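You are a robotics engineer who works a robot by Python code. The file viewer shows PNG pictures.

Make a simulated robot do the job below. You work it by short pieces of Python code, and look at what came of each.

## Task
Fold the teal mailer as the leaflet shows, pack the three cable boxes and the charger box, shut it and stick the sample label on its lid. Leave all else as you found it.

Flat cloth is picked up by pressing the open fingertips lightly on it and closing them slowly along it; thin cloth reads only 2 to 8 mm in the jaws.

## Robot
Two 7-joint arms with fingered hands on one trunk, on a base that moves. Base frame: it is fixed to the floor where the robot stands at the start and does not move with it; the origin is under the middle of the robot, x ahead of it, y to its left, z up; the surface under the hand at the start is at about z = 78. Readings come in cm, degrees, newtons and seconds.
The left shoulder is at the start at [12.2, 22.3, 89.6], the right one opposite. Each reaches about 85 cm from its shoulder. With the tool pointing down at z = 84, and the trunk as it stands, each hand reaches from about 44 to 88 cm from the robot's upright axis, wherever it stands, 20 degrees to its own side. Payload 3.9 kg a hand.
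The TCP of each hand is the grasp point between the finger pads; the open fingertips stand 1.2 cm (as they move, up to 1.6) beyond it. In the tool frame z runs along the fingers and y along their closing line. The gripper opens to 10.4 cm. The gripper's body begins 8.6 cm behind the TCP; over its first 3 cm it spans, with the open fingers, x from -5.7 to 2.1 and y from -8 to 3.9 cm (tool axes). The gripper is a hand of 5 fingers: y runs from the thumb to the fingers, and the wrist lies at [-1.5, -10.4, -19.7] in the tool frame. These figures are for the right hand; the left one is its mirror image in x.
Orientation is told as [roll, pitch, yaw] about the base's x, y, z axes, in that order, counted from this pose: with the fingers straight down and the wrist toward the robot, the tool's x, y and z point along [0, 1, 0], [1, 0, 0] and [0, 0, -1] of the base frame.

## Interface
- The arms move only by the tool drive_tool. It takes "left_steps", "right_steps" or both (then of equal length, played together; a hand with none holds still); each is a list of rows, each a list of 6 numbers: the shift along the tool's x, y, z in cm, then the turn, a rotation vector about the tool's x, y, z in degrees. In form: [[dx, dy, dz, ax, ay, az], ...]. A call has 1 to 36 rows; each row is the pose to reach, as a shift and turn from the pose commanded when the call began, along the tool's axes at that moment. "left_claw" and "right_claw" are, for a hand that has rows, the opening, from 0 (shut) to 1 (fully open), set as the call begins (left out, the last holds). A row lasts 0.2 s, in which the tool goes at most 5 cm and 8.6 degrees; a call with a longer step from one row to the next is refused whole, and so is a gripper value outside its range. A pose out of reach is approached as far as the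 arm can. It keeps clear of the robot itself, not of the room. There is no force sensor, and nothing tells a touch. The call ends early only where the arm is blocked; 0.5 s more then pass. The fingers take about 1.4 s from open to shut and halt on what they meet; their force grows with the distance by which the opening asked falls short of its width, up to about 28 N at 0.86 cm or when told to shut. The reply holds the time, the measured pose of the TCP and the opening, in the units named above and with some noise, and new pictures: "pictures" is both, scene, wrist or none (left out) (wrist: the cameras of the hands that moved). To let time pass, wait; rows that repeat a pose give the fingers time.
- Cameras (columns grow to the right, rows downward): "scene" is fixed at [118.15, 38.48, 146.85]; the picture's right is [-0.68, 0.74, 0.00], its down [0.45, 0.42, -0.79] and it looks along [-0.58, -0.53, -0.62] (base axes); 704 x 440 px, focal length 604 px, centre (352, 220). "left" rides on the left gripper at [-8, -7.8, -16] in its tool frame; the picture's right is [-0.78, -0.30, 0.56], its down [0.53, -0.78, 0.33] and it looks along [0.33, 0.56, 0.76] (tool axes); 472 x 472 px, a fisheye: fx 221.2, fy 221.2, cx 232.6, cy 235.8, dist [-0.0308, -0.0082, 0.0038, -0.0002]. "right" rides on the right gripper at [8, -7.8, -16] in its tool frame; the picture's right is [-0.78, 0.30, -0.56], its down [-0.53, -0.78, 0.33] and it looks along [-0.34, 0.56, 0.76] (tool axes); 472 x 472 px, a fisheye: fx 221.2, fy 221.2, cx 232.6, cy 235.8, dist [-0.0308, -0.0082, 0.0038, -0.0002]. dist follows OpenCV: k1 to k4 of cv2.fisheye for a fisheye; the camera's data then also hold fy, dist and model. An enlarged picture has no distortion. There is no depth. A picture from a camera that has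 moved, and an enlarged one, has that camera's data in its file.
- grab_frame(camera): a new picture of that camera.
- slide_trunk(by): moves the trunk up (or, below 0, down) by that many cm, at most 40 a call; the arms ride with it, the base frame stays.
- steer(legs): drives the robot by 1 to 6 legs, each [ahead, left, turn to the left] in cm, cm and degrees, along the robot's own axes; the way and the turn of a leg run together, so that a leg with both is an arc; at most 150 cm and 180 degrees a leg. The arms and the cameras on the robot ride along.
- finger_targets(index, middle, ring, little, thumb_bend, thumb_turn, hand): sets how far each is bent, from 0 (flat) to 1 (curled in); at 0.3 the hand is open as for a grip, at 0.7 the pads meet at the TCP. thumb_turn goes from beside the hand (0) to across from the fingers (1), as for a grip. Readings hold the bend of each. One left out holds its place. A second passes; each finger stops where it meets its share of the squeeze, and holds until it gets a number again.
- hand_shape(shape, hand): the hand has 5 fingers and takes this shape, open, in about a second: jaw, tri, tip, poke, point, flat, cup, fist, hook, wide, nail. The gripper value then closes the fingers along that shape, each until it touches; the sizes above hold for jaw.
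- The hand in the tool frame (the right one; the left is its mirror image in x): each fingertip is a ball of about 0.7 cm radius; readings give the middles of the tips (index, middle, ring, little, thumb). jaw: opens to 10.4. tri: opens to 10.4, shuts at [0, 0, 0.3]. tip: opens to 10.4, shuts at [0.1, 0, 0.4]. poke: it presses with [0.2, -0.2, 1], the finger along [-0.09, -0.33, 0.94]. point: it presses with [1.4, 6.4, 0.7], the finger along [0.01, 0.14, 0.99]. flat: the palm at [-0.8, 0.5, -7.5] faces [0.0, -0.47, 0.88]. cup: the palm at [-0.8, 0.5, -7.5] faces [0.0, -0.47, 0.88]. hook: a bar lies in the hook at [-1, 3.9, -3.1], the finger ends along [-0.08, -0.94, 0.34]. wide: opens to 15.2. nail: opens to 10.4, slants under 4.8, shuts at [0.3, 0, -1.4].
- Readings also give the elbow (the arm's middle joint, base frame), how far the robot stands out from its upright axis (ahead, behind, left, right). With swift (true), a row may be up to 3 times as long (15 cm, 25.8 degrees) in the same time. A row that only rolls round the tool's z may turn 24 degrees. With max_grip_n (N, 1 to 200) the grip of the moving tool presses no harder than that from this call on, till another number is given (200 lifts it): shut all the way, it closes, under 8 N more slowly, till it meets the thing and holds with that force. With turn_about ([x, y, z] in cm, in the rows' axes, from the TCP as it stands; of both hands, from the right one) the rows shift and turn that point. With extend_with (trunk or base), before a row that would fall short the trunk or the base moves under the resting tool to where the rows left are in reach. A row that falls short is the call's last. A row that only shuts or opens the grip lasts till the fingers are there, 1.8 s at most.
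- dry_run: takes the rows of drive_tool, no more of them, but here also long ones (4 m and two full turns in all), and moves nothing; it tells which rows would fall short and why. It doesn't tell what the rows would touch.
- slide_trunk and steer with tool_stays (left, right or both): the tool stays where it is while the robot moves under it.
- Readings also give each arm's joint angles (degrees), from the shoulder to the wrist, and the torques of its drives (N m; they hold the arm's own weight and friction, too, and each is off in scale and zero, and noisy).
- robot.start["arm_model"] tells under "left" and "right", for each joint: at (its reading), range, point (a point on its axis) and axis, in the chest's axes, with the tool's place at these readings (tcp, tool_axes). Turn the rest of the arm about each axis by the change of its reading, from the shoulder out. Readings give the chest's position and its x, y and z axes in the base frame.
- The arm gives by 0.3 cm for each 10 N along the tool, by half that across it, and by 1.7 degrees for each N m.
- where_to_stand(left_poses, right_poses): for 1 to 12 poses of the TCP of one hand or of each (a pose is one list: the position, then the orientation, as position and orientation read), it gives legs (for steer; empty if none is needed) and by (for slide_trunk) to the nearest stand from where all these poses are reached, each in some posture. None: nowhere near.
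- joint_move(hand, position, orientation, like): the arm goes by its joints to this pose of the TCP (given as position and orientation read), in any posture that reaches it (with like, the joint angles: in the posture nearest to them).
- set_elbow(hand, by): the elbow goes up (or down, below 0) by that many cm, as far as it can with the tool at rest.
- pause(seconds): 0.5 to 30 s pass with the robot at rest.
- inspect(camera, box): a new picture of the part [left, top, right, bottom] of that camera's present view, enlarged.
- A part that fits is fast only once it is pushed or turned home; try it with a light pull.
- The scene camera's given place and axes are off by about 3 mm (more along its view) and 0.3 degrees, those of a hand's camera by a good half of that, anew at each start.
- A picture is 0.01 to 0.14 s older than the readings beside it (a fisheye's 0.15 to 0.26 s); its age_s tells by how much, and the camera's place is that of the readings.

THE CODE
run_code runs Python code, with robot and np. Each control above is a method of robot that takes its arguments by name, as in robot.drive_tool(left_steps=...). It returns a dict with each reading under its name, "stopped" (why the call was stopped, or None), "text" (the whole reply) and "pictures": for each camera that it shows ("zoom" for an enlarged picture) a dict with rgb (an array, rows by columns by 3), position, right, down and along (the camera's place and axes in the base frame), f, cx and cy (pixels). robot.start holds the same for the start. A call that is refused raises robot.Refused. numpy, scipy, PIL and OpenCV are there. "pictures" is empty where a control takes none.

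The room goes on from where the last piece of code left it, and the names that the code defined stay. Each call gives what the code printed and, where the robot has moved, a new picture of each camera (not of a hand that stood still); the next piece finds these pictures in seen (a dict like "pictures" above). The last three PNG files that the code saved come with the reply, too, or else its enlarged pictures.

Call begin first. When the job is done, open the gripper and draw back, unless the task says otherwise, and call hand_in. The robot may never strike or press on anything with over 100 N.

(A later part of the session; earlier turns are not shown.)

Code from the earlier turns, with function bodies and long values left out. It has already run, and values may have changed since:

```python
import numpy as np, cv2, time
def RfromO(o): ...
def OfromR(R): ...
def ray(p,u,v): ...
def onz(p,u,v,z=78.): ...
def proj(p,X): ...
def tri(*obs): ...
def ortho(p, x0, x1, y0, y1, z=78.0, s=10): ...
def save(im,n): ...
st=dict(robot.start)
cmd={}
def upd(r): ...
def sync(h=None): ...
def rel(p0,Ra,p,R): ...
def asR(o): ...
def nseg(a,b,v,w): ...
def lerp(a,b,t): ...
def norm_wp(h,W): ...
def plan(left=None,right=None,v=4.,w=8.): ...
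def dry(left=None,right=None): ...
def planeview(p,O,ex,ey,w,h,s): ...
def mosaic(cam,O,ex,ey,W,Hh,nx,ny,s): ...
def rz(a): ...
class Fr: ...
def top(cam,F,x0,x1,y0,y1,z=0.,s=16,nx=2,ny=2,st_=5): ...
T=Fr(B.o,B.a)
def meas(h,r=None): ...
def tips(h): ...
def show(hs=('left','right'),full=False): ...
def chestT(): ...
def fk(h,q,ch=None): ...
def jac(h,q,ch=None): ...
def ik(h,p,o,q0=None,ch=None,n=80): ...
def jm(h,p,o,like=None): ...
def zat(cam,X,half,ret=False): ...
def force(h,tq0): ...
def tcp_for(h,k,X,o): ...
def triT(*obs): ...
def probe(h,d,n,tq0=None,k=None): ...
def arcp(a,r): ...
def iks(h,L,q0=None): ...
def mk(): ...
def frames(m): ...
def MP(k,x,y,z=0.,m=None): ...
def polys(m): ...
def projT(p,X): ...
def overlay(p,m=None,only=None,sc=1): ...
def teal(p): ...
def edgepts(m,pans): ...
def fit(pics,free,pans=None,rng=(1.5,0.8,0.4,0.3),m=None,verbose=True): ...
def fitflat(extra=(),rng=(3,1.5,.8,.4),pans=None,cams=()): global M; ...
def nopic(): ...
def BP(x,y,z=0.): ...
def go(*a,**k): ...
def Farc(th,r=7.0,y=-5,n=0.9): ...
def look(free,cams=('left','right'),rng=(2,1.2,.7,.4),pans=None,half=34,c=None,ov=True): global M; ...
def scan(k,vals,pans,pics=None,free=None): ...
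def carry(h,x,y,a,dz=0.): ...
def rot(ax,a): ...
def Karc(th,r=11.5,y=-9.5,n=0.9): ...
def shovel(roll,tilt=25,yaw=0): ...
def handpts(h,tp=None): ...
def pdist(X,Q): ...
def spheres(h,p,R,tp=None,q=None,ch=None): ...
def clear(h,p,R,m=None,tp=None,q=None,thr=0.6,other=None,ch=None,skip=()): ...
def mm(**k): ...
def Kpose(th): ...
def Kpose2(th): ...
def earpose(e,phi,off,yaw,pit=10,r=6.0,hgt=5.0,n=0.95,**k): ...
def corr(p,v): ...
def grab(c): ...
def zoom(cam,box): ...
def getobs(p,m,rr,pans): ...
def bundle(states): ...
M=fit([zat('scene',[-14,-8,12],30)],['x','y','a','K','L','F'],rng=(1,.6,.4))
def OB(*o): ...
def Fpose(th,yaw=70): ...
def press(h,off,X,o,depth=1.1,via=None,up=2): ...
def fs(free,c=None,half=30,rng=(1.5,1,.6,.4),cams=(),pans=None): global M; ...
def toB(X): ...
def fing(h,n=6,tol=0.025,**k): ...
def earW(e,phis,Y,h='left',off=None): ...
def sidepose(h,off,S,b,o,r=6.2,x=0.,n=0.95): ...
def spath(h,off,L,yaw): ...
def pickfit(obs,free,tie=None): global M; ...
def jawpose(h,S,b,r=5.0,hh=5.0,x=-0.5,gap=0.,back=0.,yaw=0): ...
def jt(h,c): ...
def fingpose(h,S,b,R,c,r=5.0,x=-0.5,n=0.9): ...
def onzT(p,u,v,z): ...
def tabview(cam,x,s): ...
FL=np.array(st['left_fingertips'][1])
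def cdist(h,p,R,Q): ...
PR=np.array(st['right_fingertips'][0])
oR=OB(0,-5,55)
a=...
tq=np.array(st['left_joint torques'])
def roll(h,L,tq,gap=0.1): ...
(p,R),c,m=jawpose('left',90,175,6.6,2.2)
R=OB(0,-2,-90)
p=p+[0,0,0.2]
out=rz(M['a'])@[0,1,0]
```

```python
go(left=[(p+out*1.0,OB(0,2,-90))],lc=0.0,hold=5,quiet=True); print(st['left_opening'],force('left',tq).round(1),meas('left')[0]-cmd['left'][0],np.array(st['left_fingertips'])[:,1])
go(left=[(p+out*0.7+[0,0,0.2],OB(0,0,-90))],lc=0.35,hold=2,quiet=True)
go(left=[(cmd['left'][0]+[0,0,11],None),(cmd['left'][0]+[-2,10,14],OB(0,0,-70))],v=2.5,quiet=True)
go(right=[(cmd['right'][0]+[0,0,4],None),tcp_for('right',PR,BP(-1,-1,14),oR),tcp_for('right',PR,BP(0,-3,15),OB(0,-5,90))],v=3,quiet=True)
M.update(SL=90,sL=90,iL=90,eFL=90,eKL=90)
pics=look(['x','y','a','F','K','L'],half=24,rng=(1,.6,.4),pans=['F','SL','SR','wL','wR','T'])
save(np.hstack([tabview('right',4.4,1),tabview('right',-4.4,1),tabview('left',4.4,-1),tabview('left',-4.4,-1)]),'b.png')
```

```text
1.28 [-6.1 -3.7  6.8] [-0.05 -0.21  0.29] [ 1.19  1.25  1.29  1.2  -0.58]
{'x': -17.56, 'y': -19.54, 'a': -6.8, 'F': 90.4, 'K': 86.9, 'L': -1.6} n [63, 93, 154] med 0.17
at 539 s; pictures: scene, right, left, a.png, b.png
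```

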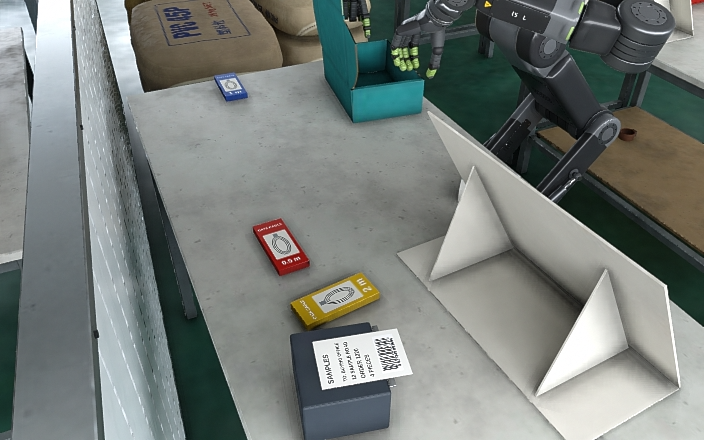

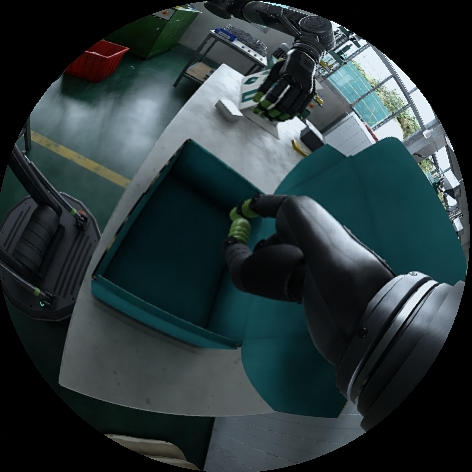

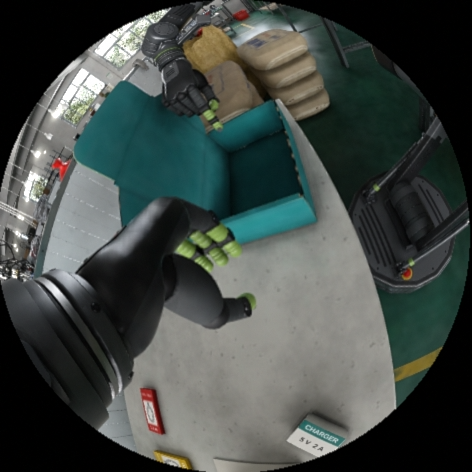

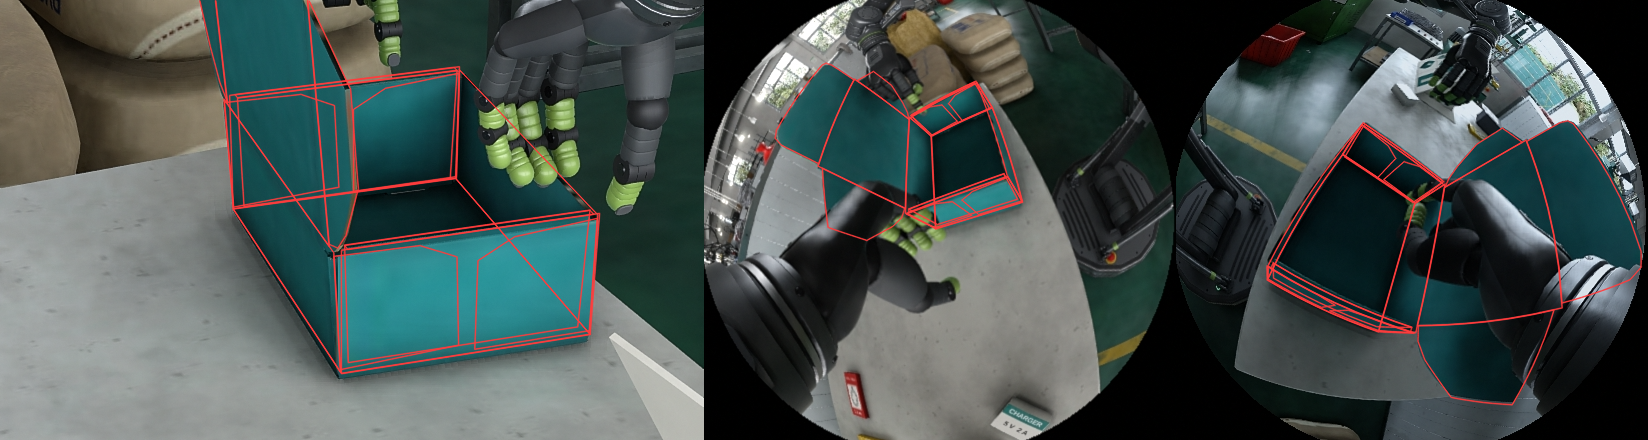

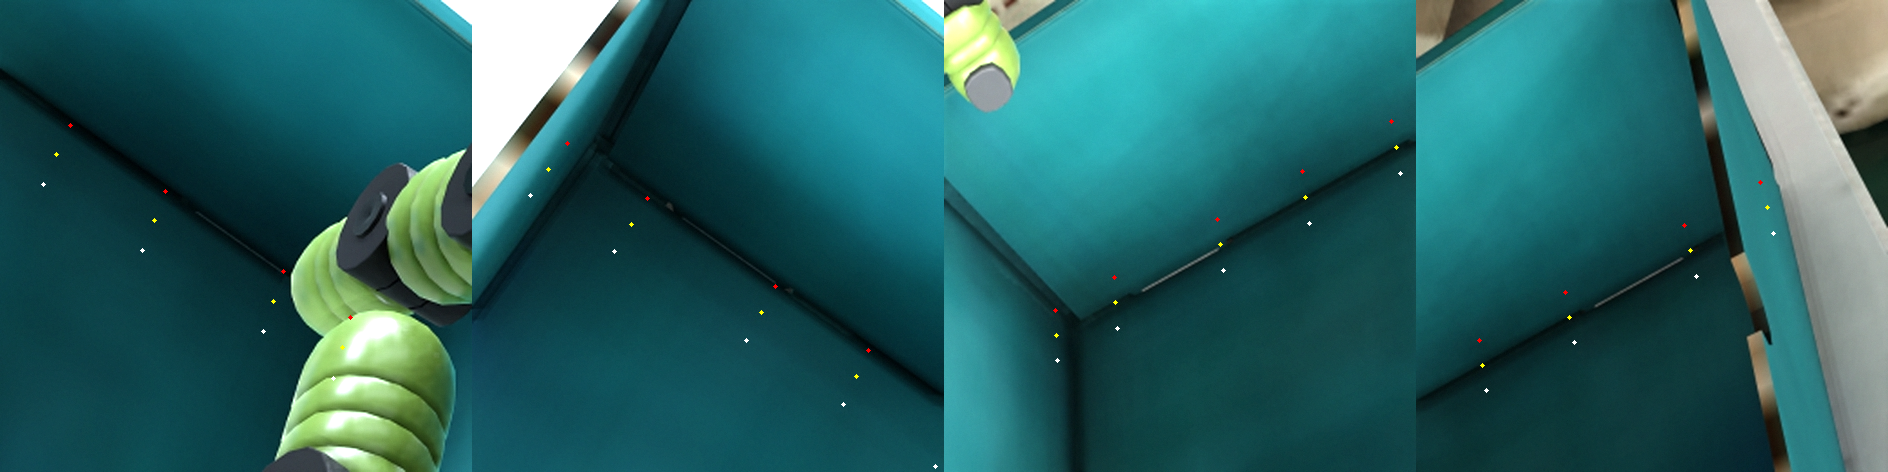

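```python
go(right=[([-24,-45,18],[0,0,70])],quiet=True)
M.update(x=-17.3,y=-19.0,a=-7)
go(left=[(BP(-1,6,13),OB(0,0,-85)),(BP(1,-3,8),OB(0,0,-85))],lc=0.2,v=3)
def bright(z,g=2.0): return np.clip(255*(z['rgb']/255.*g)**0.8,0,255).astype(np.uint8)
save(np.hstack([bright(zat('left',BP(x,-11.7,0.5),3.0)) for x in(4.4,-4.4)]+[bright(zat('left',BP(x,11.7,0.5),3.0)) for x in(4.4,-4.4)]),'a.png')
```

```text
left pos [-16.68 -22.03   7.93] ori [ -0.1  -0.1 -91.9] open 1.98 err [-0.01  0.07 -0.07] [-0.1  0.1  0.1] q [ 56  20 -67  98  72 -69 -25] elb [-27.  16.  22.]
at 544 s; pictures: scene, right, left, a.png
```

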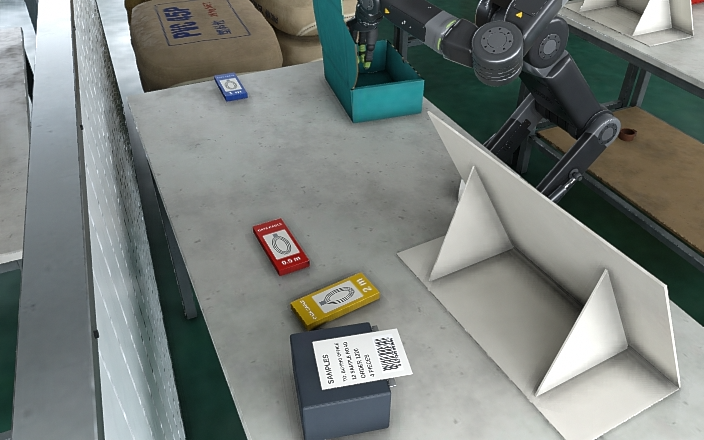

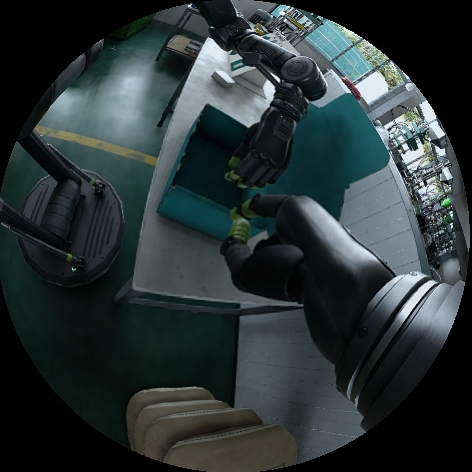

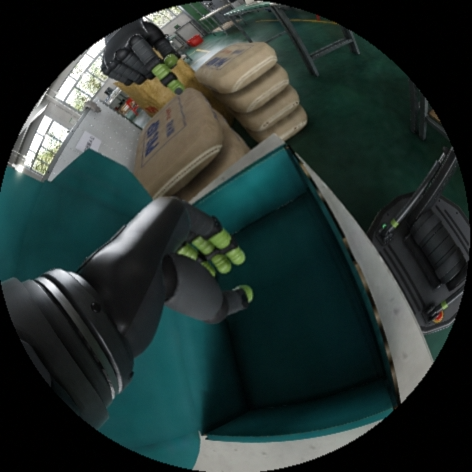

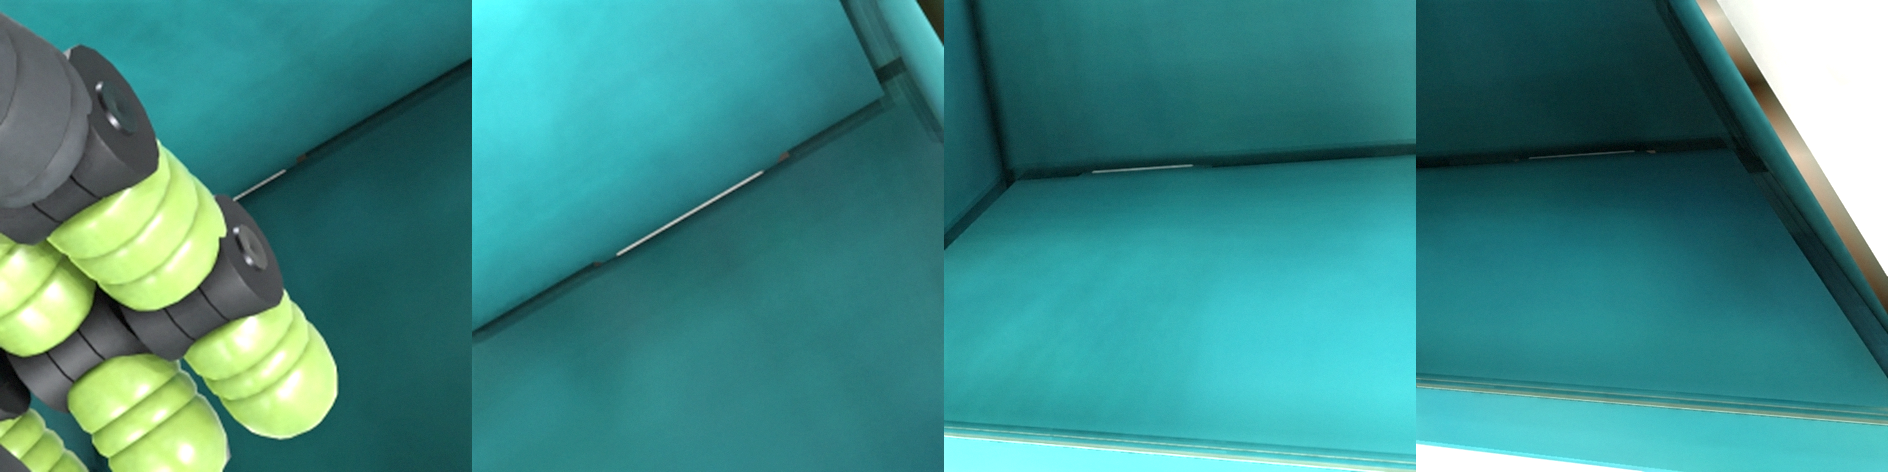

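```python
go(left=[(BP(0,2,15),None),(BP(-0.5,12.3,14),OB(0,0,-90))],lc=0.35,quiet=True)
upd(robot.hand_shape(shape='jaw',hand='right'))
go(right=[(BP(-0.5,-12.3,14),OB(0,0,90))],rc=0.35,quiet=True)
zl=zat('left',BP(-4,12,6),9); zr=zat('right',BP(-4,-12,6),9)
save(np.hstack([overlay(zl,only=['SL','iL','F']),overlay(zr,only=['SR','iR','F'])]),'a.png')
print(toB(onzT(zl,236,236,8.7)))
```

```text
[-5.97 15.16  8.7 ]
at 548 s; pictures: scene, right, left, a.png
```

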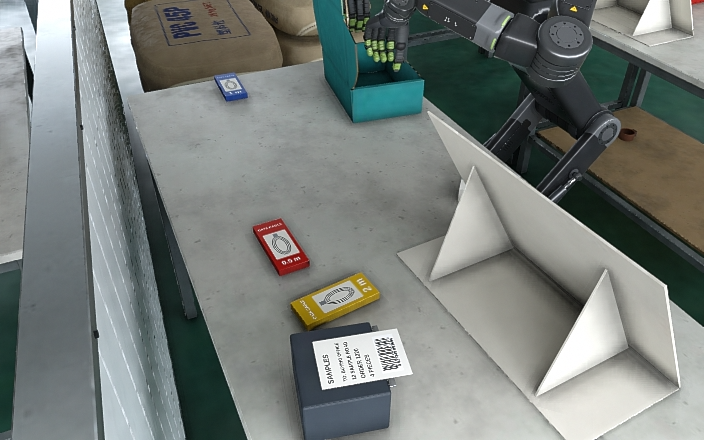

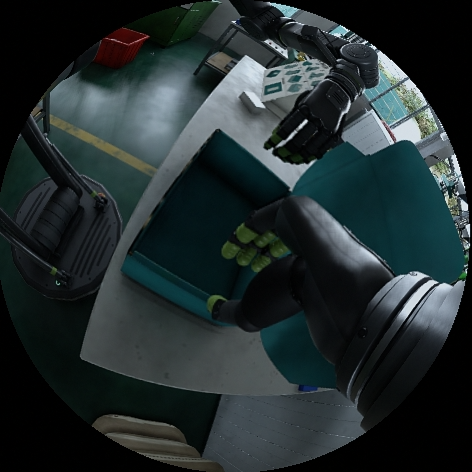

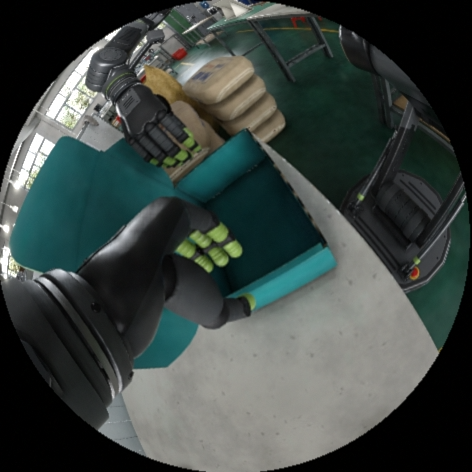

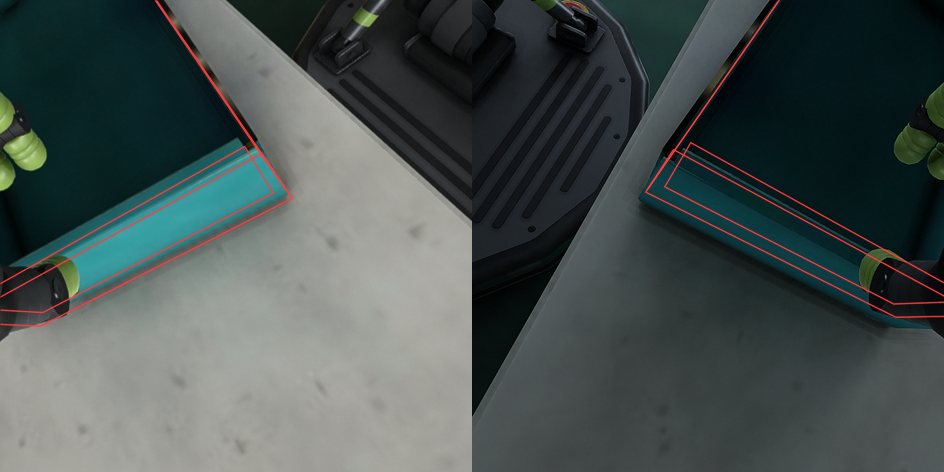

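```python
M['y']=-19.4
go(left=[(BP(-0.5,12.3,14),None),(BP(-0.5,12.3,3.2),None)],right=[(BP(-0.5,-12.3,14),None),(BP(-0.5,-12.3,3.2),None)],v=2,quiet=True)
go(left=[(None,None)],right=[(None,None)],lc=0,rc=0,max_grip_n=200,hold=3,quiet=True)
for h in('left','right'): print(h,np.array(st[h+'_fingertips'])[:,1],toB(tips(h))[:,1])
tl=np.array(st['left_joint torques']); tr=np.array(st['right_joint torques'])
go(left=[(cmd['left'][0]+[0,0,-0.4],None)],right=[(cmd['right'][0]+[0,0,-0.4],None)],hold=1,quiet=True); print(force('left',tl),force('right',tr))
go(left=[(cmd['left'][0]+[0,0,0.5],None)],right=[(cmd['right'][0]+[0,0,0.5],None)],quiet=True)
tgt=(-12,-13,0)
go(left=[carry('left',*tgt)],right=[carry('right',*tgt)],v=1.2,w=2); M.update(x=tgt[0],y=tgt[1],a=tgt[2])
go(left=[(cmd['left'][0]+[0,0,-0.1],None)],right=[(cmd['right'][0]+[0,0,-0.1],None)],lc=0.33,rc=0.33,hold=2,quiet=True)
go(left=[(cmd['left'][0]+[0,0,11],None),([-16,14,18],[0,0,-70])],right=[(cmd['right'][0]+[0,0,11],None),([-14,-40,16],[0,0,60])],v=3,quiet=True)
pics=look(['x','y','a','K','L'],half=24,rng=(1,.6,.4),pans=['F','SL','SR','wL','wR','T'])
```

```text
left [ 0.69  0.73  0.8   0.77 -1.09] [11.83 11.79 11.71 11.73 13.61]
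right [ 0.63  0.59  0.59  0.48 -1.15] [-11.37 -11.4  -11.39 -11.49 -13.15]
[-0.    3.81  7.86] [ 0.12 -2.91  9.2 ]
left pos [-12.41  -0.33   3.28] ori [ -0.1  -0.3 -90.4] open 0.1 err [ 0.09  0.37 -0.02] [-0.3  0.1 -0.4] q [ 47  45 -56  95  90 -68 -56] elb [-35.  28.  23.]
right pos [-12.39 -25.02   3.23] ori [ 0.3  0.3 90.4] open 0.0 err [ 0.11  0.28 -0.07] [-0.3  0.3  0.4] q [  78   41 -100   95  106  -44  -49] elb [-28. -58.  33.]
{'x': -12.05, 'y': -12.97, 'a': -0.4, 'K': 87.9, 'L': -2.9} n [80, 119, 129] med 0.14
at 560 s; pictures: scene, right, left, a.png
```

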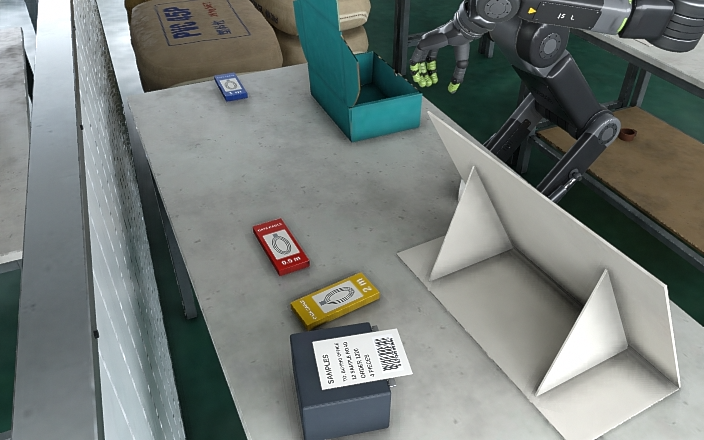

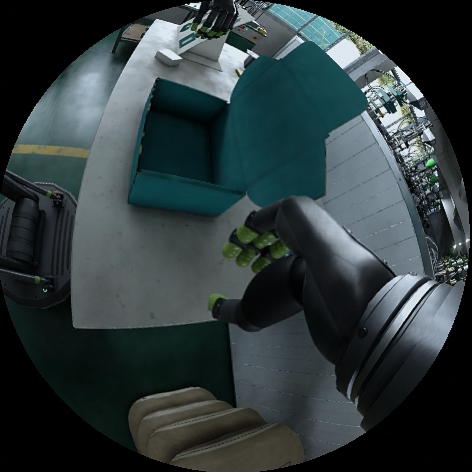

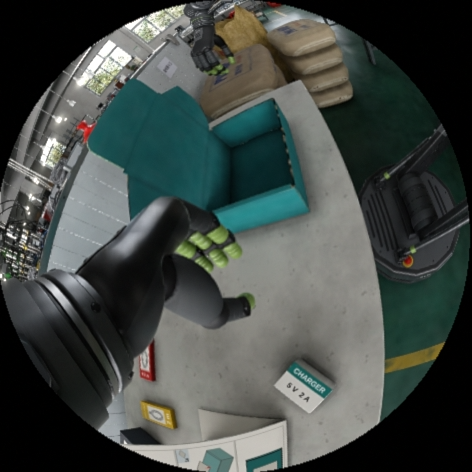

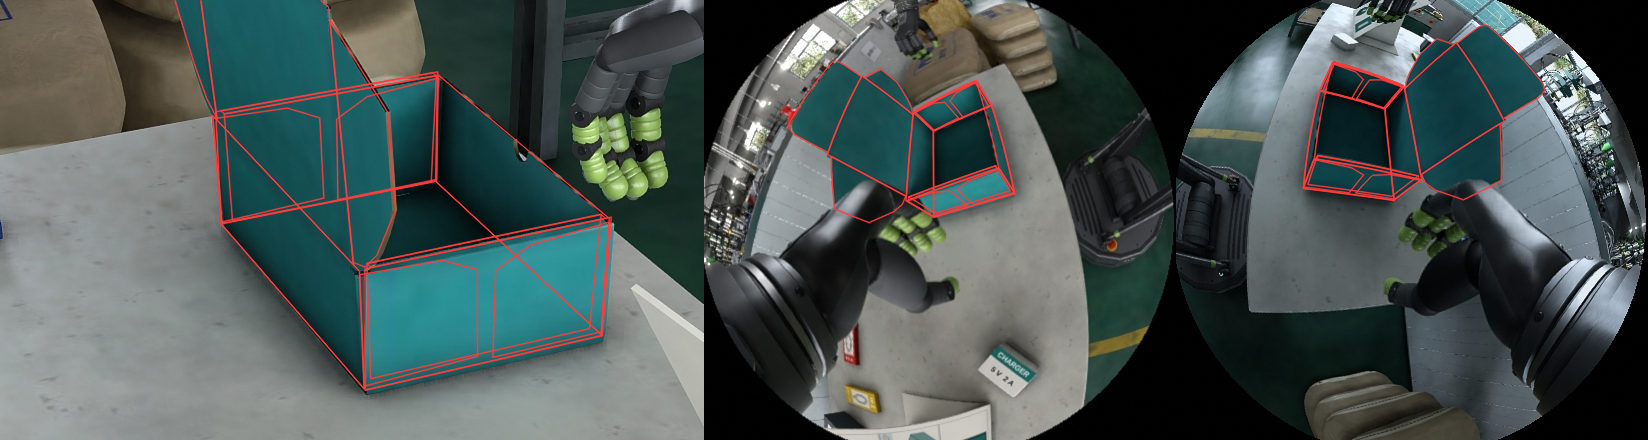

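```python
a=top('scene',T,8,36,16,56,z=1.6,s=16,nx=2,ny=1); b=top('left',T,8,36,16,56,z=1.6,s=16,nx=2,ny=1); c=top('scene',T,0,28,-48,-26,z=1.6,s=16,nx=1,ny=1)
save(np.hstack([a,b,c]),'a.png')
```

```text
at 560 s; pictures: a.png
```

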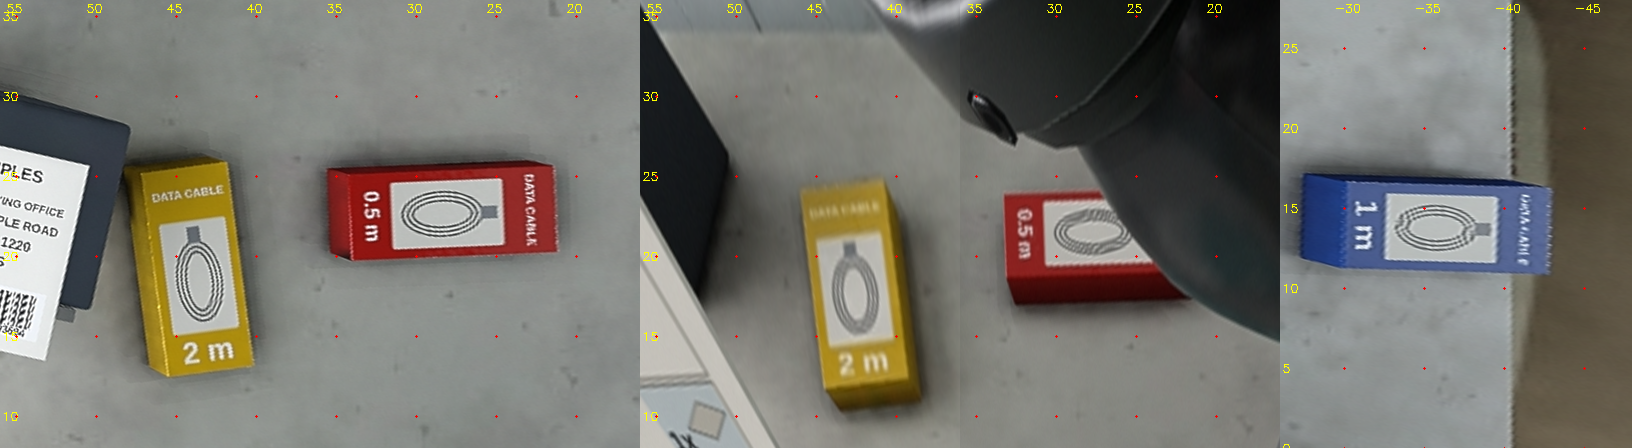

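```python
go(left=[([-20,14,22],[0,0,-70])],right=[([-18,-44,16],[0,0,30])],quiet=True)
r=upd(robot.steer(legs=[[7,0,0]])); sync(); print(r['stopped'],chestT()[0])
go(right=[([-2,-45,12],[0,0,0]),([13.6,-36.5,7],[0,0,-2])],rc=0.76)
save(top('right',T,4,24,-48,-26,z=1.6,s=20,nx=1,ny=1),'a.png')
```

```text
None [-50.35 -15.9   40.43]
right pos [ 13.7  -36.63   7.17] ori [ 0.   0.3 -1.7] open 7.89 err [ 0.1  -0.13  0.17] [0.  0.3 0.3] q [ 81  37 -97  79  52 -52  60] elb [-19. -56.  35.]
at 566 s; pictures: scene, right, left, a.png
```

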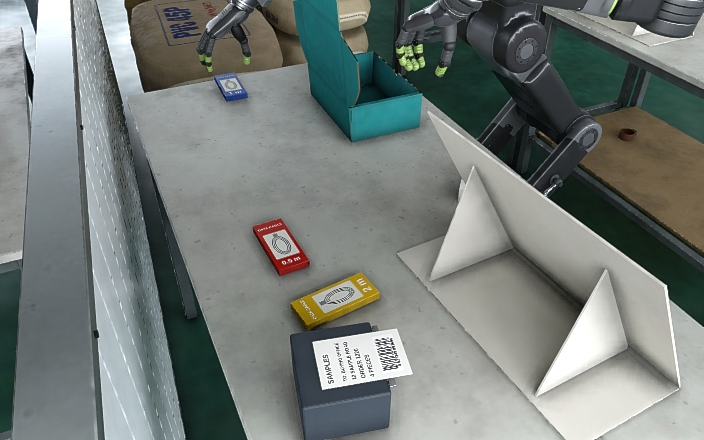

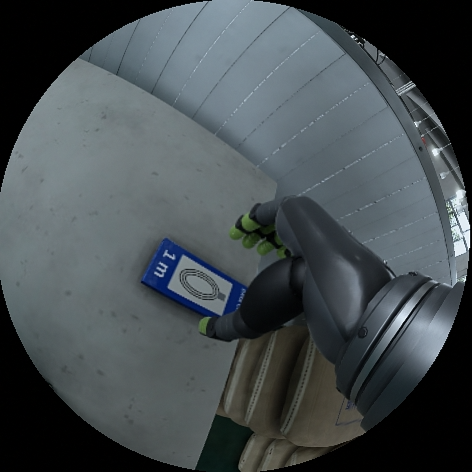

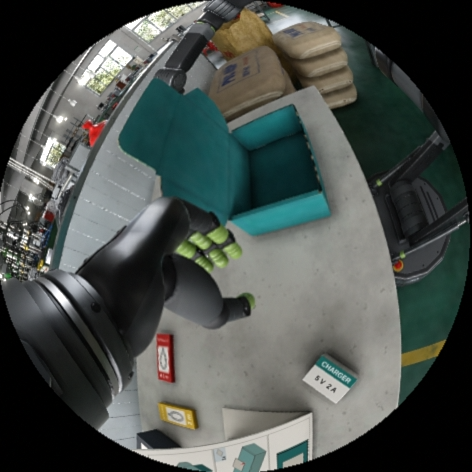

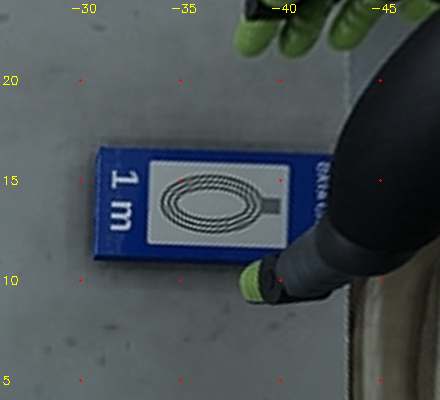

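```python
go(right=[([13.85,-37.0,5],None),([13.85,-37.0,1.35],None)],v=2,quiet=True)
go(right=[(None,None)],rc=0.0,max_grip_n=12,quiet=True); print(st['right_opening'])
go(right=[([13.85,-37.0,4],None)],v=1.5,quiet=True)
W=[([10,-43,12],[0,0,0]),([-10,-45,13],[0,0,30]),([-13,-40,13],OB(0,0,90)),(BP(-0.5,-4.4,12.5),OB(0,0,90))]
q=None
for p_,o_ in W: q=clear('right',p_,o_,q=q,thr=1.5)
go(right=W,v=3.5,w=8); print(st['right_opening'])
save(np.hstack([zat('right',BP(0,-4,8),13)['rgb'],zat('left',BP(0,-4,10),13)['rgb']]),'a.png')
```

```text
5.25
[ 10 -43  12] q [ 78  51 -86  90  54 -57  49]  
[-10 -45  13] q [ 69  84 -82 126  68 -44  19]  
[-13 -40  13] q [ 66  72 -75 114 110 -62 -58]  
[-12.6 -17.4  12.5] q [ 69  37 -79 114  83 -59 -18]  
right pos [-12.64 -17.28  12.66] ori [ 0.3  0.  89.6] open 4.78 err [-0.06  0.09  0.16] [0.  0.3 0. ] q [  89   37 -102  115   92  -43  -16] elb [-19. -56.  39.]
4.78
at 576 s; pictures: scene, right, a.png
```

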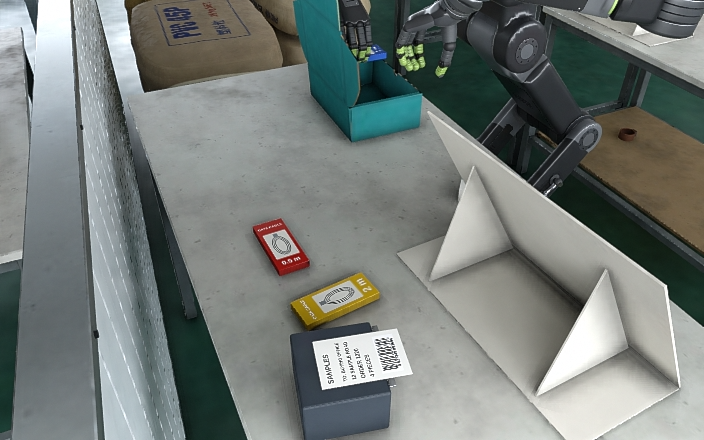

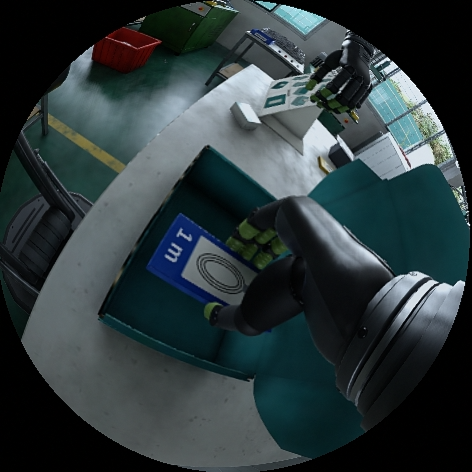

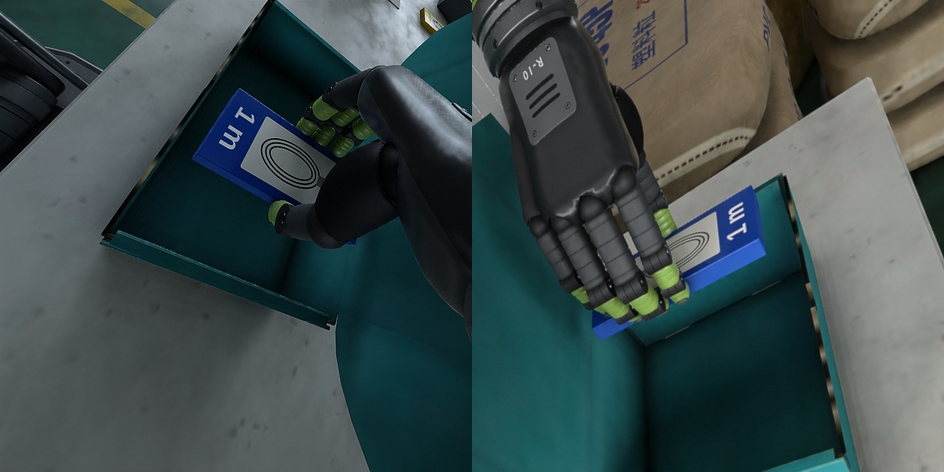

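```python
tq=np.array(st['right_joint torques'])
go(right=[(BP(0.3,-4.4,8),None),(BP(0.8,-4.4,3),None)],v=2,quiet=True); tq=np.array(st['right_joint torques'])
go(right=[(BP(0.8,-4.4,1.7),None)],v=0.7,quiet=True); print(force('right',tq),meas('right')[0]-cmd['right'][0])
go(right=[(None,None)],rc=0.66,hold=1,quiet=True)
go(right=[(BP(0.3,-4.4,8),None),(BP(-1,-5,14),None),([-16,-40,16],[0,0,60])],v=3,quiet=True)
go(left=[([-17.47,28.63,12],[0,0,-50])],lc=0.75)
zl=top('left',T,-27,-8,19,38,z=3.05,s=22,nx=1,ny=1); save(np.hstack([zl,zat('right',BP(0,0,2),14)['rgb'][:418]]),'a.png')
```

```text
[-0.54 -2.38  3.02] [-0.06  0.01  0.29]
left pos [-17.33  28.74  12.  ] ori [ -0.3   0.1 -49.9] open 7.75 err [0.14 0.11 0.  ] [-0.1  0.3  0.1] q [ 36 105 -62 109 134 -40 -71] elb [-49.  38.  46.]
at 585 s; pictures: scene, right, left, a.png
```

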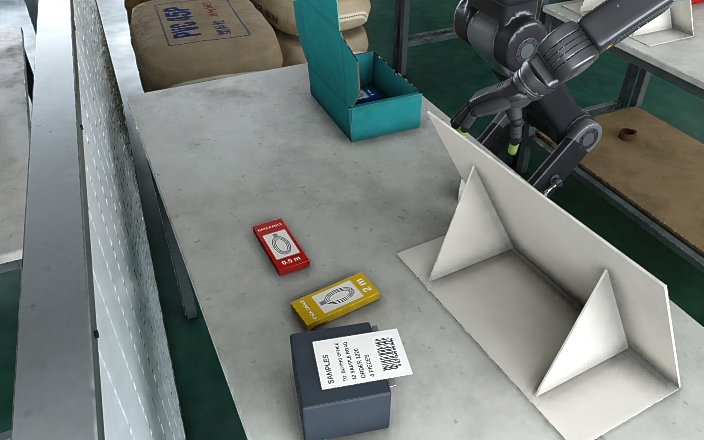

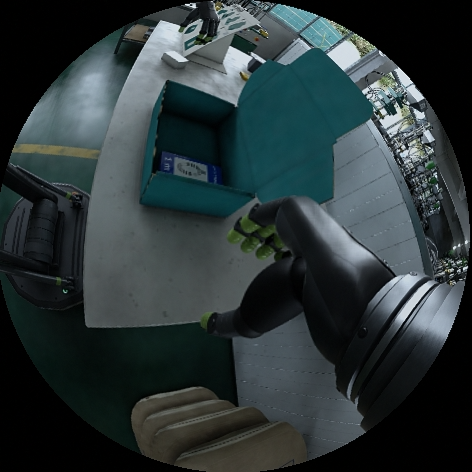

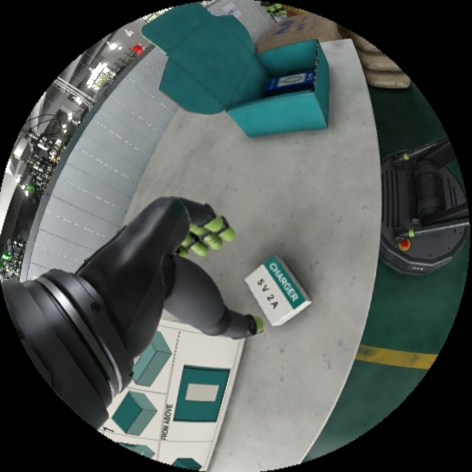

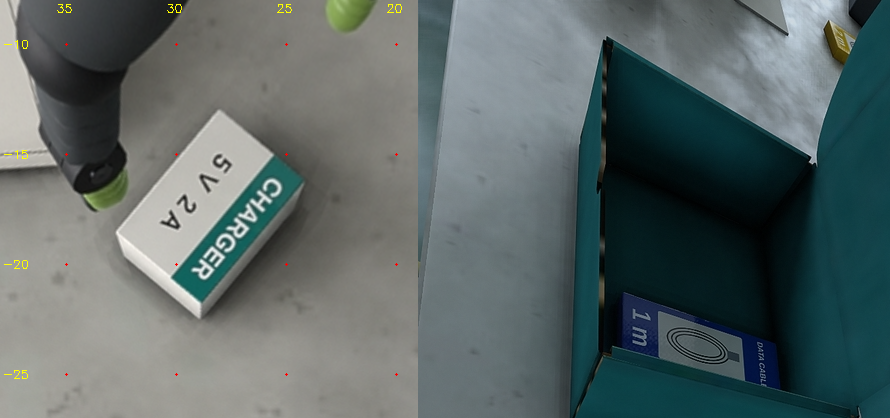

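```python
oC=[0,0,-40.5]; Cc=np.array([-17.35,28.4,0])-RfromO(oC)[:,0]*0.3
clear('left',Cc+[0,0,2],oC,tp=jt('left',0.92))
q=None
for p_,o_ in (([-16,15,13],[0,0,-30]),(BP(0.5,4.6,13),OB(0,0,0)),(BP(1.0,4.6,2.3),OB(0,0,0))): q=clear('left',p_,o_,tp=jt('left',0.8),q=q,thr=1)
go(left=[(Cc+[0,0,7],oC)],lc=0.92,quiet=True); go(left=[(Cc+[0,0,2.0],oC)],v=2)
a=zat('left',Cc+[0,0,2],8)['rgb']
go(left=[(None,None)],lc=0.0,max_grip_n=12,quiet=True); print(st['left_opening'])
go(left=[(Cc+[0,0,5],oC)],v=1.5,quiet=True); print(st['left_opening'])
save(np.hstack([a,zat('left',Cc+[0,0,5],8)['rgb']]),'a.png')
```

```text
[-17.5  28.2   2. ] q [ 37  96 -77 106 129 -22 -67]  
[-16  15  13] q [ 12  99 -33 135  65 -32  24]  
[-11.5  -8.4  13. ] q [  51   30  -66  132   24 -108   75]  
[-11.   -8.4   2.3] q [ 42  33 -75 122  11 -91  77]  base:idxT+0.8,midT+0.8,thT+0.8 | K:mid+0.6
left pos [-17.59  27.99   2.1 ] ori [ -0.3   0.1 -40.5] open 9.59 err [-0.04 -0.18  0.1 ] [-0.2  0.3  0. ] q [ 31  96 -72 106 133 -22 -70] elb [-47.  39.  42.]
7.38
6.92
at 590 s; pictures: scene, left, a.png
```

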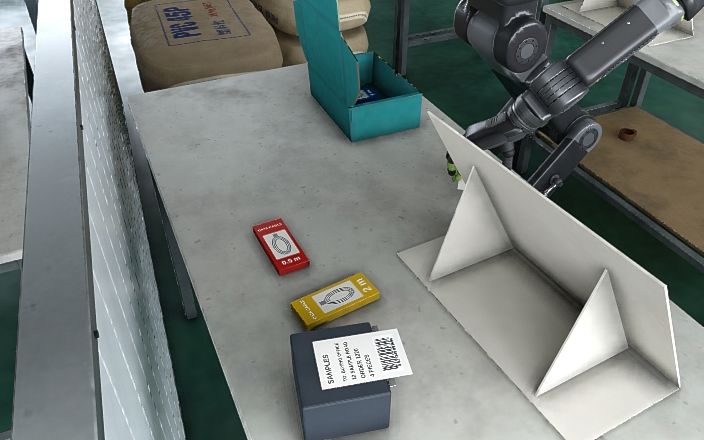

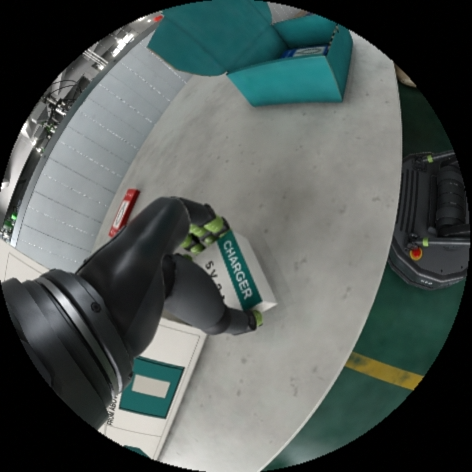

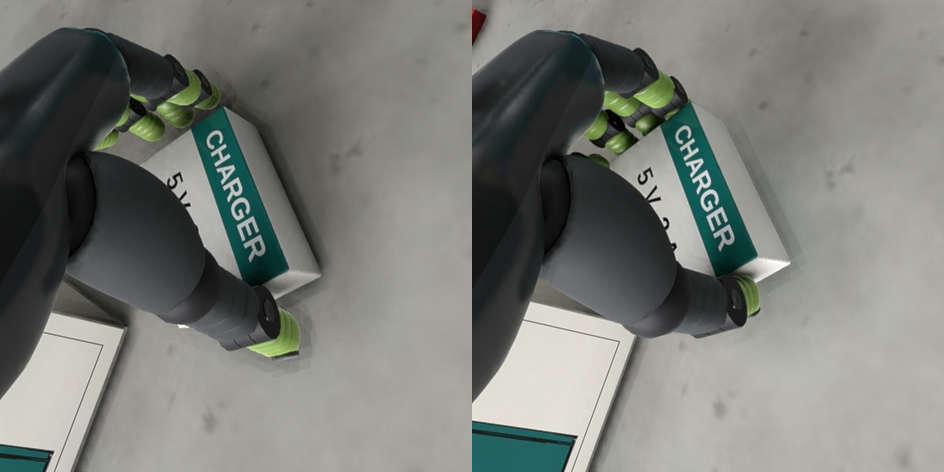

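```python
oP=OB(0,0,-10)
W=[([-17,22,13],[0,0,-40]),([-15,6,13.5],[0,0,-25]),(BP(0.3,4.4,13),oP),(BP(0.6,4.4,3.4),oP)]
def dry(left=None,right=None):
    a={}
    for h,W in(('left',left),('right',right)):
        if W is not None: a[h+'_steps']=[[float(x) for x in rel(*cmd[h],*q)] for q in norm_wp(h,W)]
    r=robot.dry_run(**a); t=r['text'].split('\n')[0]; print(t); return 'every row' in t
if dry(left=W):
    go(left=W[:3],v=3.5); print(st['left_opening'])
    go(left=W[3:],v=2,quiet=True); tq=np.array(st['left_joint torques'])
    go(left=[(BP(0.6,4.4,2.35),oP)],v=0.6,quiet=True); print(force('left',tq),meas('left')[0]-cmd['left'][0])
    a=zat('left',BP(0.6,4.4,2),9)['rgb']
    go(left=[(None,None)],lc=0.86,hold=1,quiet=True)
    go(left=[(BP(0.3,4.4,9),None),(BP(-1,5,15),None),([-17,10,20],[0,0,-40])],v=3)
    save(np.hstack([a,zat('left',BP(0,0,2),14)['rgb']]),'a.png')
```

```text
every row is in reach
left pos [-11.74  -8.7   13.06] ori [ -0.2   0.  -10.4] open 6.92 err [-0.02 -0.13  0.06] [-0.2  0.   0. ] q [  39   28  -53  134   21 -105   56] elb [-27.  20.  17.]
6.92
[ 2.43 -1.92 -1.79] [0.04 0.01 0.07]
!! STOP/SHORT None ['left hand out of reach, approached as far as the arm can: row 9 (row 9: joint 4 at its end (1 is at the shoulder); short by 1.9 cm and 3.0 degrees)', "left joints allow a turn about the tool's z of: [240.0, 0.0]"]
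left pos [-14.14  -2.13  16.57] ori [  0.2   0.2 -20.2] open 8.94 err [  2.86 -12.13  -3.43] [ 0.3  0.1 19.8] q [ 38  44 -40 144  40 -98  47] elb [-31.  28.  21.]
Traceback (most recent call last):
  File "code123", line 15, in <module>
    go(left=[(BP(0.3,4.4,9),None),(BP(-1,5,15),None),([-17,10,20],[0,0,-40])],v=3)
    ~~^^^^^^^^^^^^^^^^^^^^^^^^^^^^^^^^^^^^^^^^^^^^^^^^^^^^^^^^^^^^^^^^^^^^^^^^^^^^
  File "code42", line 7, in go
    with contextlib.redirect_stdout(f): r=src_go(*a,**k)
                                          ~~~~~~^^^^^^^^
  File "code41", line 21, in go
    nopic(); raise RuntimeError('short')
             ^^^^^^^^^^^^^^^^^^^^^^^^^^^
RuntimeError: short
at 600 s; pictures: scene, left
```

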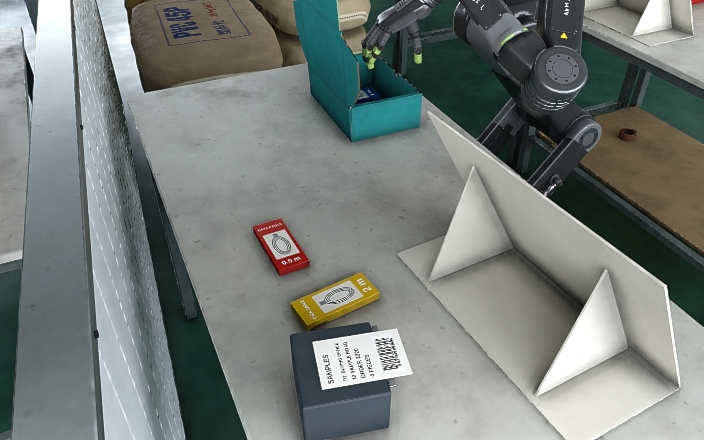

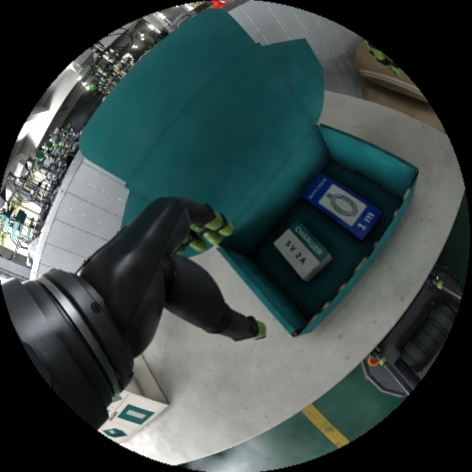

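```python
import inspect as _i
show()
print(M)
p=grab('scene')
save(p['rgb'],'scene.png')
```

```text
left pos [-14.14  -2.13  16.57] ori [  0.2   0.2 -20.2] open 8.94 err [0. 0. 0.] [0. 0. 0.] q [ 38  44 -40 144  40 -98  47] elb [-31.  28.  21.]
right pos [-16.   -39.98  16.03] ori [ 0.  -0.2 60.1] open 7.0 err [-0.    0.02  0.03] [ 0.2 -0.1  0.1] q [  94   85 -102  132   93  -46  -17] elb [-42. -71.  40.]
{'x': -12.051820134936813, 'y': -12.96772832957937, 'a': -0.41218518201933024, 'z': 0, 'rx': 0, 'ry': 0, 'F': 90.3698704457595, 'K': 87.9363470532671, 'L': -2.9295850554614637, 'T': 0.0, 'eFL': 90, 'eKL': 90, 'SL': 90, 'sL': 90, 'iL': 90, 'wL': -0.3803509787718079, 'eFR': 90, 'eKR': 90, 'SR': 90, 'sR': 90, 'iR': 90, 'wR': 2.3394627160996593}
at 600 s; pictures: scene.png
```

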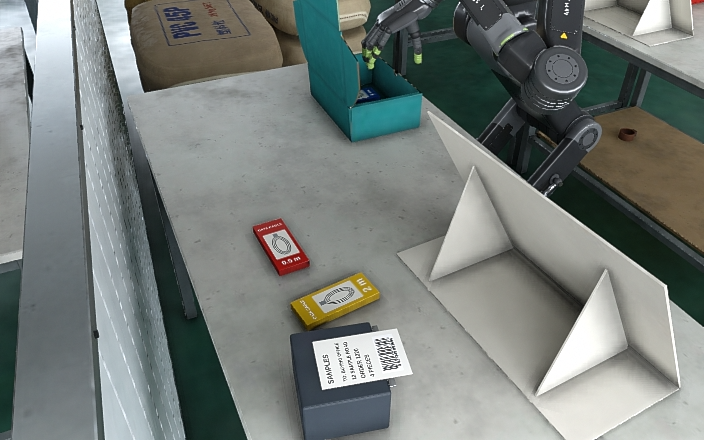

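```python
cp,cR=chestT()
print(T.inv([*st['robot x, y, heading'][:2],78]))
for cx,cy in [(-41,25),(-41,32),(-41,40)]:
    ch=(np.array([cx,cy,cp[2]]),cR); print('--',cx,cy)
    for p,o in [((22.5,27.4,1.35),[0,0,2]),((22.5,27.4,14),[0,0,2]),((19,43.3,1.35),[0,0,98]),((19,43.3,14),[0,0,98]),((5,22,14),[0,0,60]),((-13,12,14),[0,0,90]),((-13,-17.4,14),[0,0,90]),((-11,-17.4,3),[0,0,90])]:
        q,e,pts=ik('right',p,o,ch=ch)
        clear('right',p,o,q=q,ch=ch,thr=2); print('     elb',pts[3].round(0))
```

```text
[-48.33 -16.16   0.  ]
-- -41 25
[22.5 27.4  1.4] q [ 64   3 -77  56  30 -61  59]  wL:fore-0.9,elbow+1.0 | table:idxT+0.2,midT+0.2,thT+0.2
     elb [-8.  3. 26.]
[22.5 27.4 14. ] q [ 80   7 -82  67  45 -72  62]  T:elbow-0.4
     elb [-5.  1. 34.]
[19.  43.3  1.4] q [ 71 -23 -69   2  98 -60 -85] IKERR 5.6 table:idxT+0.2,midT+0.2,thT+0.2
     elb [-9. 17. 30.]
[19.  43.3 14. ] q [ 84 -23 -64   2  96 -71 -77] IKERR 3.5 
     elb [-8. 17. 37.]
[ 5 22 14] q [ 72  37 -77 109  69 -59  11]  T:fore+0.1
     elb [-11. -15.  32.]
[-13  12  14] q [ 63  66 -74 138  89 -57 -24]  
     elb [-23. -26.  34.]
[-13.  -17.4  14. ] q [ 70 100 -84 107 128 -73 -93]  
     elb [-41. -30.  42.]
[-11.  -17.4   3. ] q [  43   89  -73   97  128  -60 -104]  base:idxT+1.5,midT+1.5,thT+1.5 | eKR:th+1.7 | SR:th+1.8 | sR:th+1.4 | iR:th+1.2 | table:idxT+1.8,midT+1.8,thT+1.9
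     elb [-35. -30.  39.]
-- -41 32
[22.5 27.4  1.4] q [ 63  14 -76  65  31 -61  57]  wL:fore-0.6,elbow+1.7 | table:idxT+0.2,midT+0.2,thT+0.2
     elb [-8.  4. 26.]
[22.5 27.4 14. ] q [ 79  18 -81  76  46 -71  59]  T:elbow+0.8
     elb [-6.  1. 34.]
[19.  43.3  1.4] q [ 72 -20 -63   2  95 -65 -89] IKERR 2.9 table:idxT+0.2,midT+0.2,thT+0.2
     elb [-9. 23. 31.]
[19.  43.3 14. ] q [ 83 -19 -55   7  88 -76 -79] IKERR 0.5 
     elb [-7. 22. 37.]
[ 5 22 14] q [ 70  48 -75 111  76 -57   1]  T:fore+1.8
     elb [-15. -13.  33.]
[-13  12  14] q [ 60  80 -71 135 102 -56 -43]  
     elb [-30. -22.  37.]
[-13.  -17.4  14. ] q [  71   99  -85   94  130  -81 -104]  
     elb [-40. -23.  41.]
[-11.  -17.4   3. ] q [  41   88  -71   83  133  -69 -115]  base:idxT+1.5,midT+1.5,thT+1.5 | eKR:th+1.7 | SR:th+1.8 | sR:th+1.4 | iR:th+1.2 | table:idxT+1.8,midT+1.8,thT+1.9
     elb [-35. -23.  38.]
-- -41 40
[22.5 27.4  1.4] q [ 62  25 -74  71  35 -58  52]  wL:fore+1.3 | table:idxT+0.2,midT+0.2,thT+0.2
     elb [-10.   6.  26.]
[22.5 27.4 14. ] q [ 77  29 -79  81  48 -68  54]  
     elb [-8.  3. 34.]
[19.  43.3  1.4] q [ 72 -12 -53   4  87 -71 -94] IKERR 0.6 table:idxT+0.2,midT+0.2,thT+0.2
     elb [-7. 26. 31.]
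[19.  43.3 14. ] q [ 78   0 -64  34  96 -79 -71]  
     elb [-5. 20. 34.]
[ 5 22 14] q [ 67  59 -71 110  86 -56 -13]  
     elb [-20.  -9.  34.]
[-13  12  14] q [ 61  92 -74 128 116 -58 -65]  
     elb [-36. -15.  40.]
[-13.  -17.4  14. ] q [  67   95  -81   74  130  -91 -116]  
     elb [-38. -15.  41.]
[-11.  -17.4   3. ] q [  29   82  -53   62  130  -83 -125]  base:idxT+1.5,midT+1.5,thT+1.5 | eKR:th+1.7 | SR:th+1.8 | sR:th+1.4 | iR:th+1.2 | table:idxT+1.8,midT+1.8,thT+1.9
     elb [-33. -15.  36.]
at 600 s; pictures: none, as the robot has not moved
```

```python
iks('left',[((-14,4,22),[0,0,-20]),((-12,12,30),[0,-20,-10]),((-10,14,40),[0,-50,0]),((-12,16,40),[0,-50,0]),((-14,22,40),[0,-50,10])])
iks('right',[((-16,-42,24),[0,0,50]),((-14,-44,34),[0,-20,20]),((-12,-44,40),[0,-40,0])])
for p,o in [((-14,4,22),[0,0,-20]),((-12,12,30),[0,-20,-10]),((-10,14,40),[0,-50,0])]: clear('left',p,o,thr=3)
for p,o in [((-16,-42,24),[0,0,50]),((-14,-44,34),[0,-20,20]),((-12,-44,40),[0,-40,0])]: clear('right',p,o,thr=3)
```

```text
[-14   4  22] [  0.   0. -20.] [ 65.  70. -56. 144.  62. -79.  51.] 0.0 elb [-34.  36.  35.] wr [-23.   9.  42.]
[-12  12  30] [  0. -20. -10.] [ -5.  77.  27. 144.  60. -70.  45.] 2.69 elb [-46.  38.  33.] wr [-27.  18.  45.]
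[-10  14  40] [  0. -50.   0.] [ -4.  64.  34. 144.  34. -68.  50.] 9.23 elb [-46.  36.  27.] wr [-28.  20.  45.]
[-12  16  40] [  0. -50.   0.] [ -8.  55.  46. 144.  43. -68.  39.] 9.56 elb [-48.  34.  22.] wr [-31.  23.  44.]
[-14  22  40] [  0. -50.  10.] [-13.  49.  57. 144.  44. -72.  34.] 8.83 elb [-50.  32.  20.] wr [-33.  25.  44.]
[-16 -42  24] [ 0.  0. 50.] [ 83.  89. -73. 134.  99. -59.  -5.] 0.0 elb [-44. -71.  40.] wr [-22. -51.  44.]
[-14 -44  34] [  0. -20.  20.] [ 94. 100. -68. 144.  82. -54.  32.] 0.09 elb [-50. -71.  41.] wr [-29. -51.  49.]
[-12 -44  40] [  0. -40.   0.] [ 97.  97. -66. 144.  47. -66.  70.] 9.63 elb [-49. -71.  41.] wr [-29. -50.  51.]
[-14   4  22] q [ 51  65 -41 144  61 -85  48]  
[-12  12  30] q [ -1  75  24 144  60 -72  44] IKERR 2.6 
[-10  14  40] q [ -2  62  33 144  34 -69  49] IKERR 9.2 
[-16 -42  24] q [ 94  89 -84 134  99 -59  -5]  
[-14 -44  34] q [103 100 -76 144  82 -55  32]  
[-12 -44  40] q [108  96 -76 144  48 -67  69] IKERR 9.6
at 600 s; pictures: none, as the robot has not moved
```

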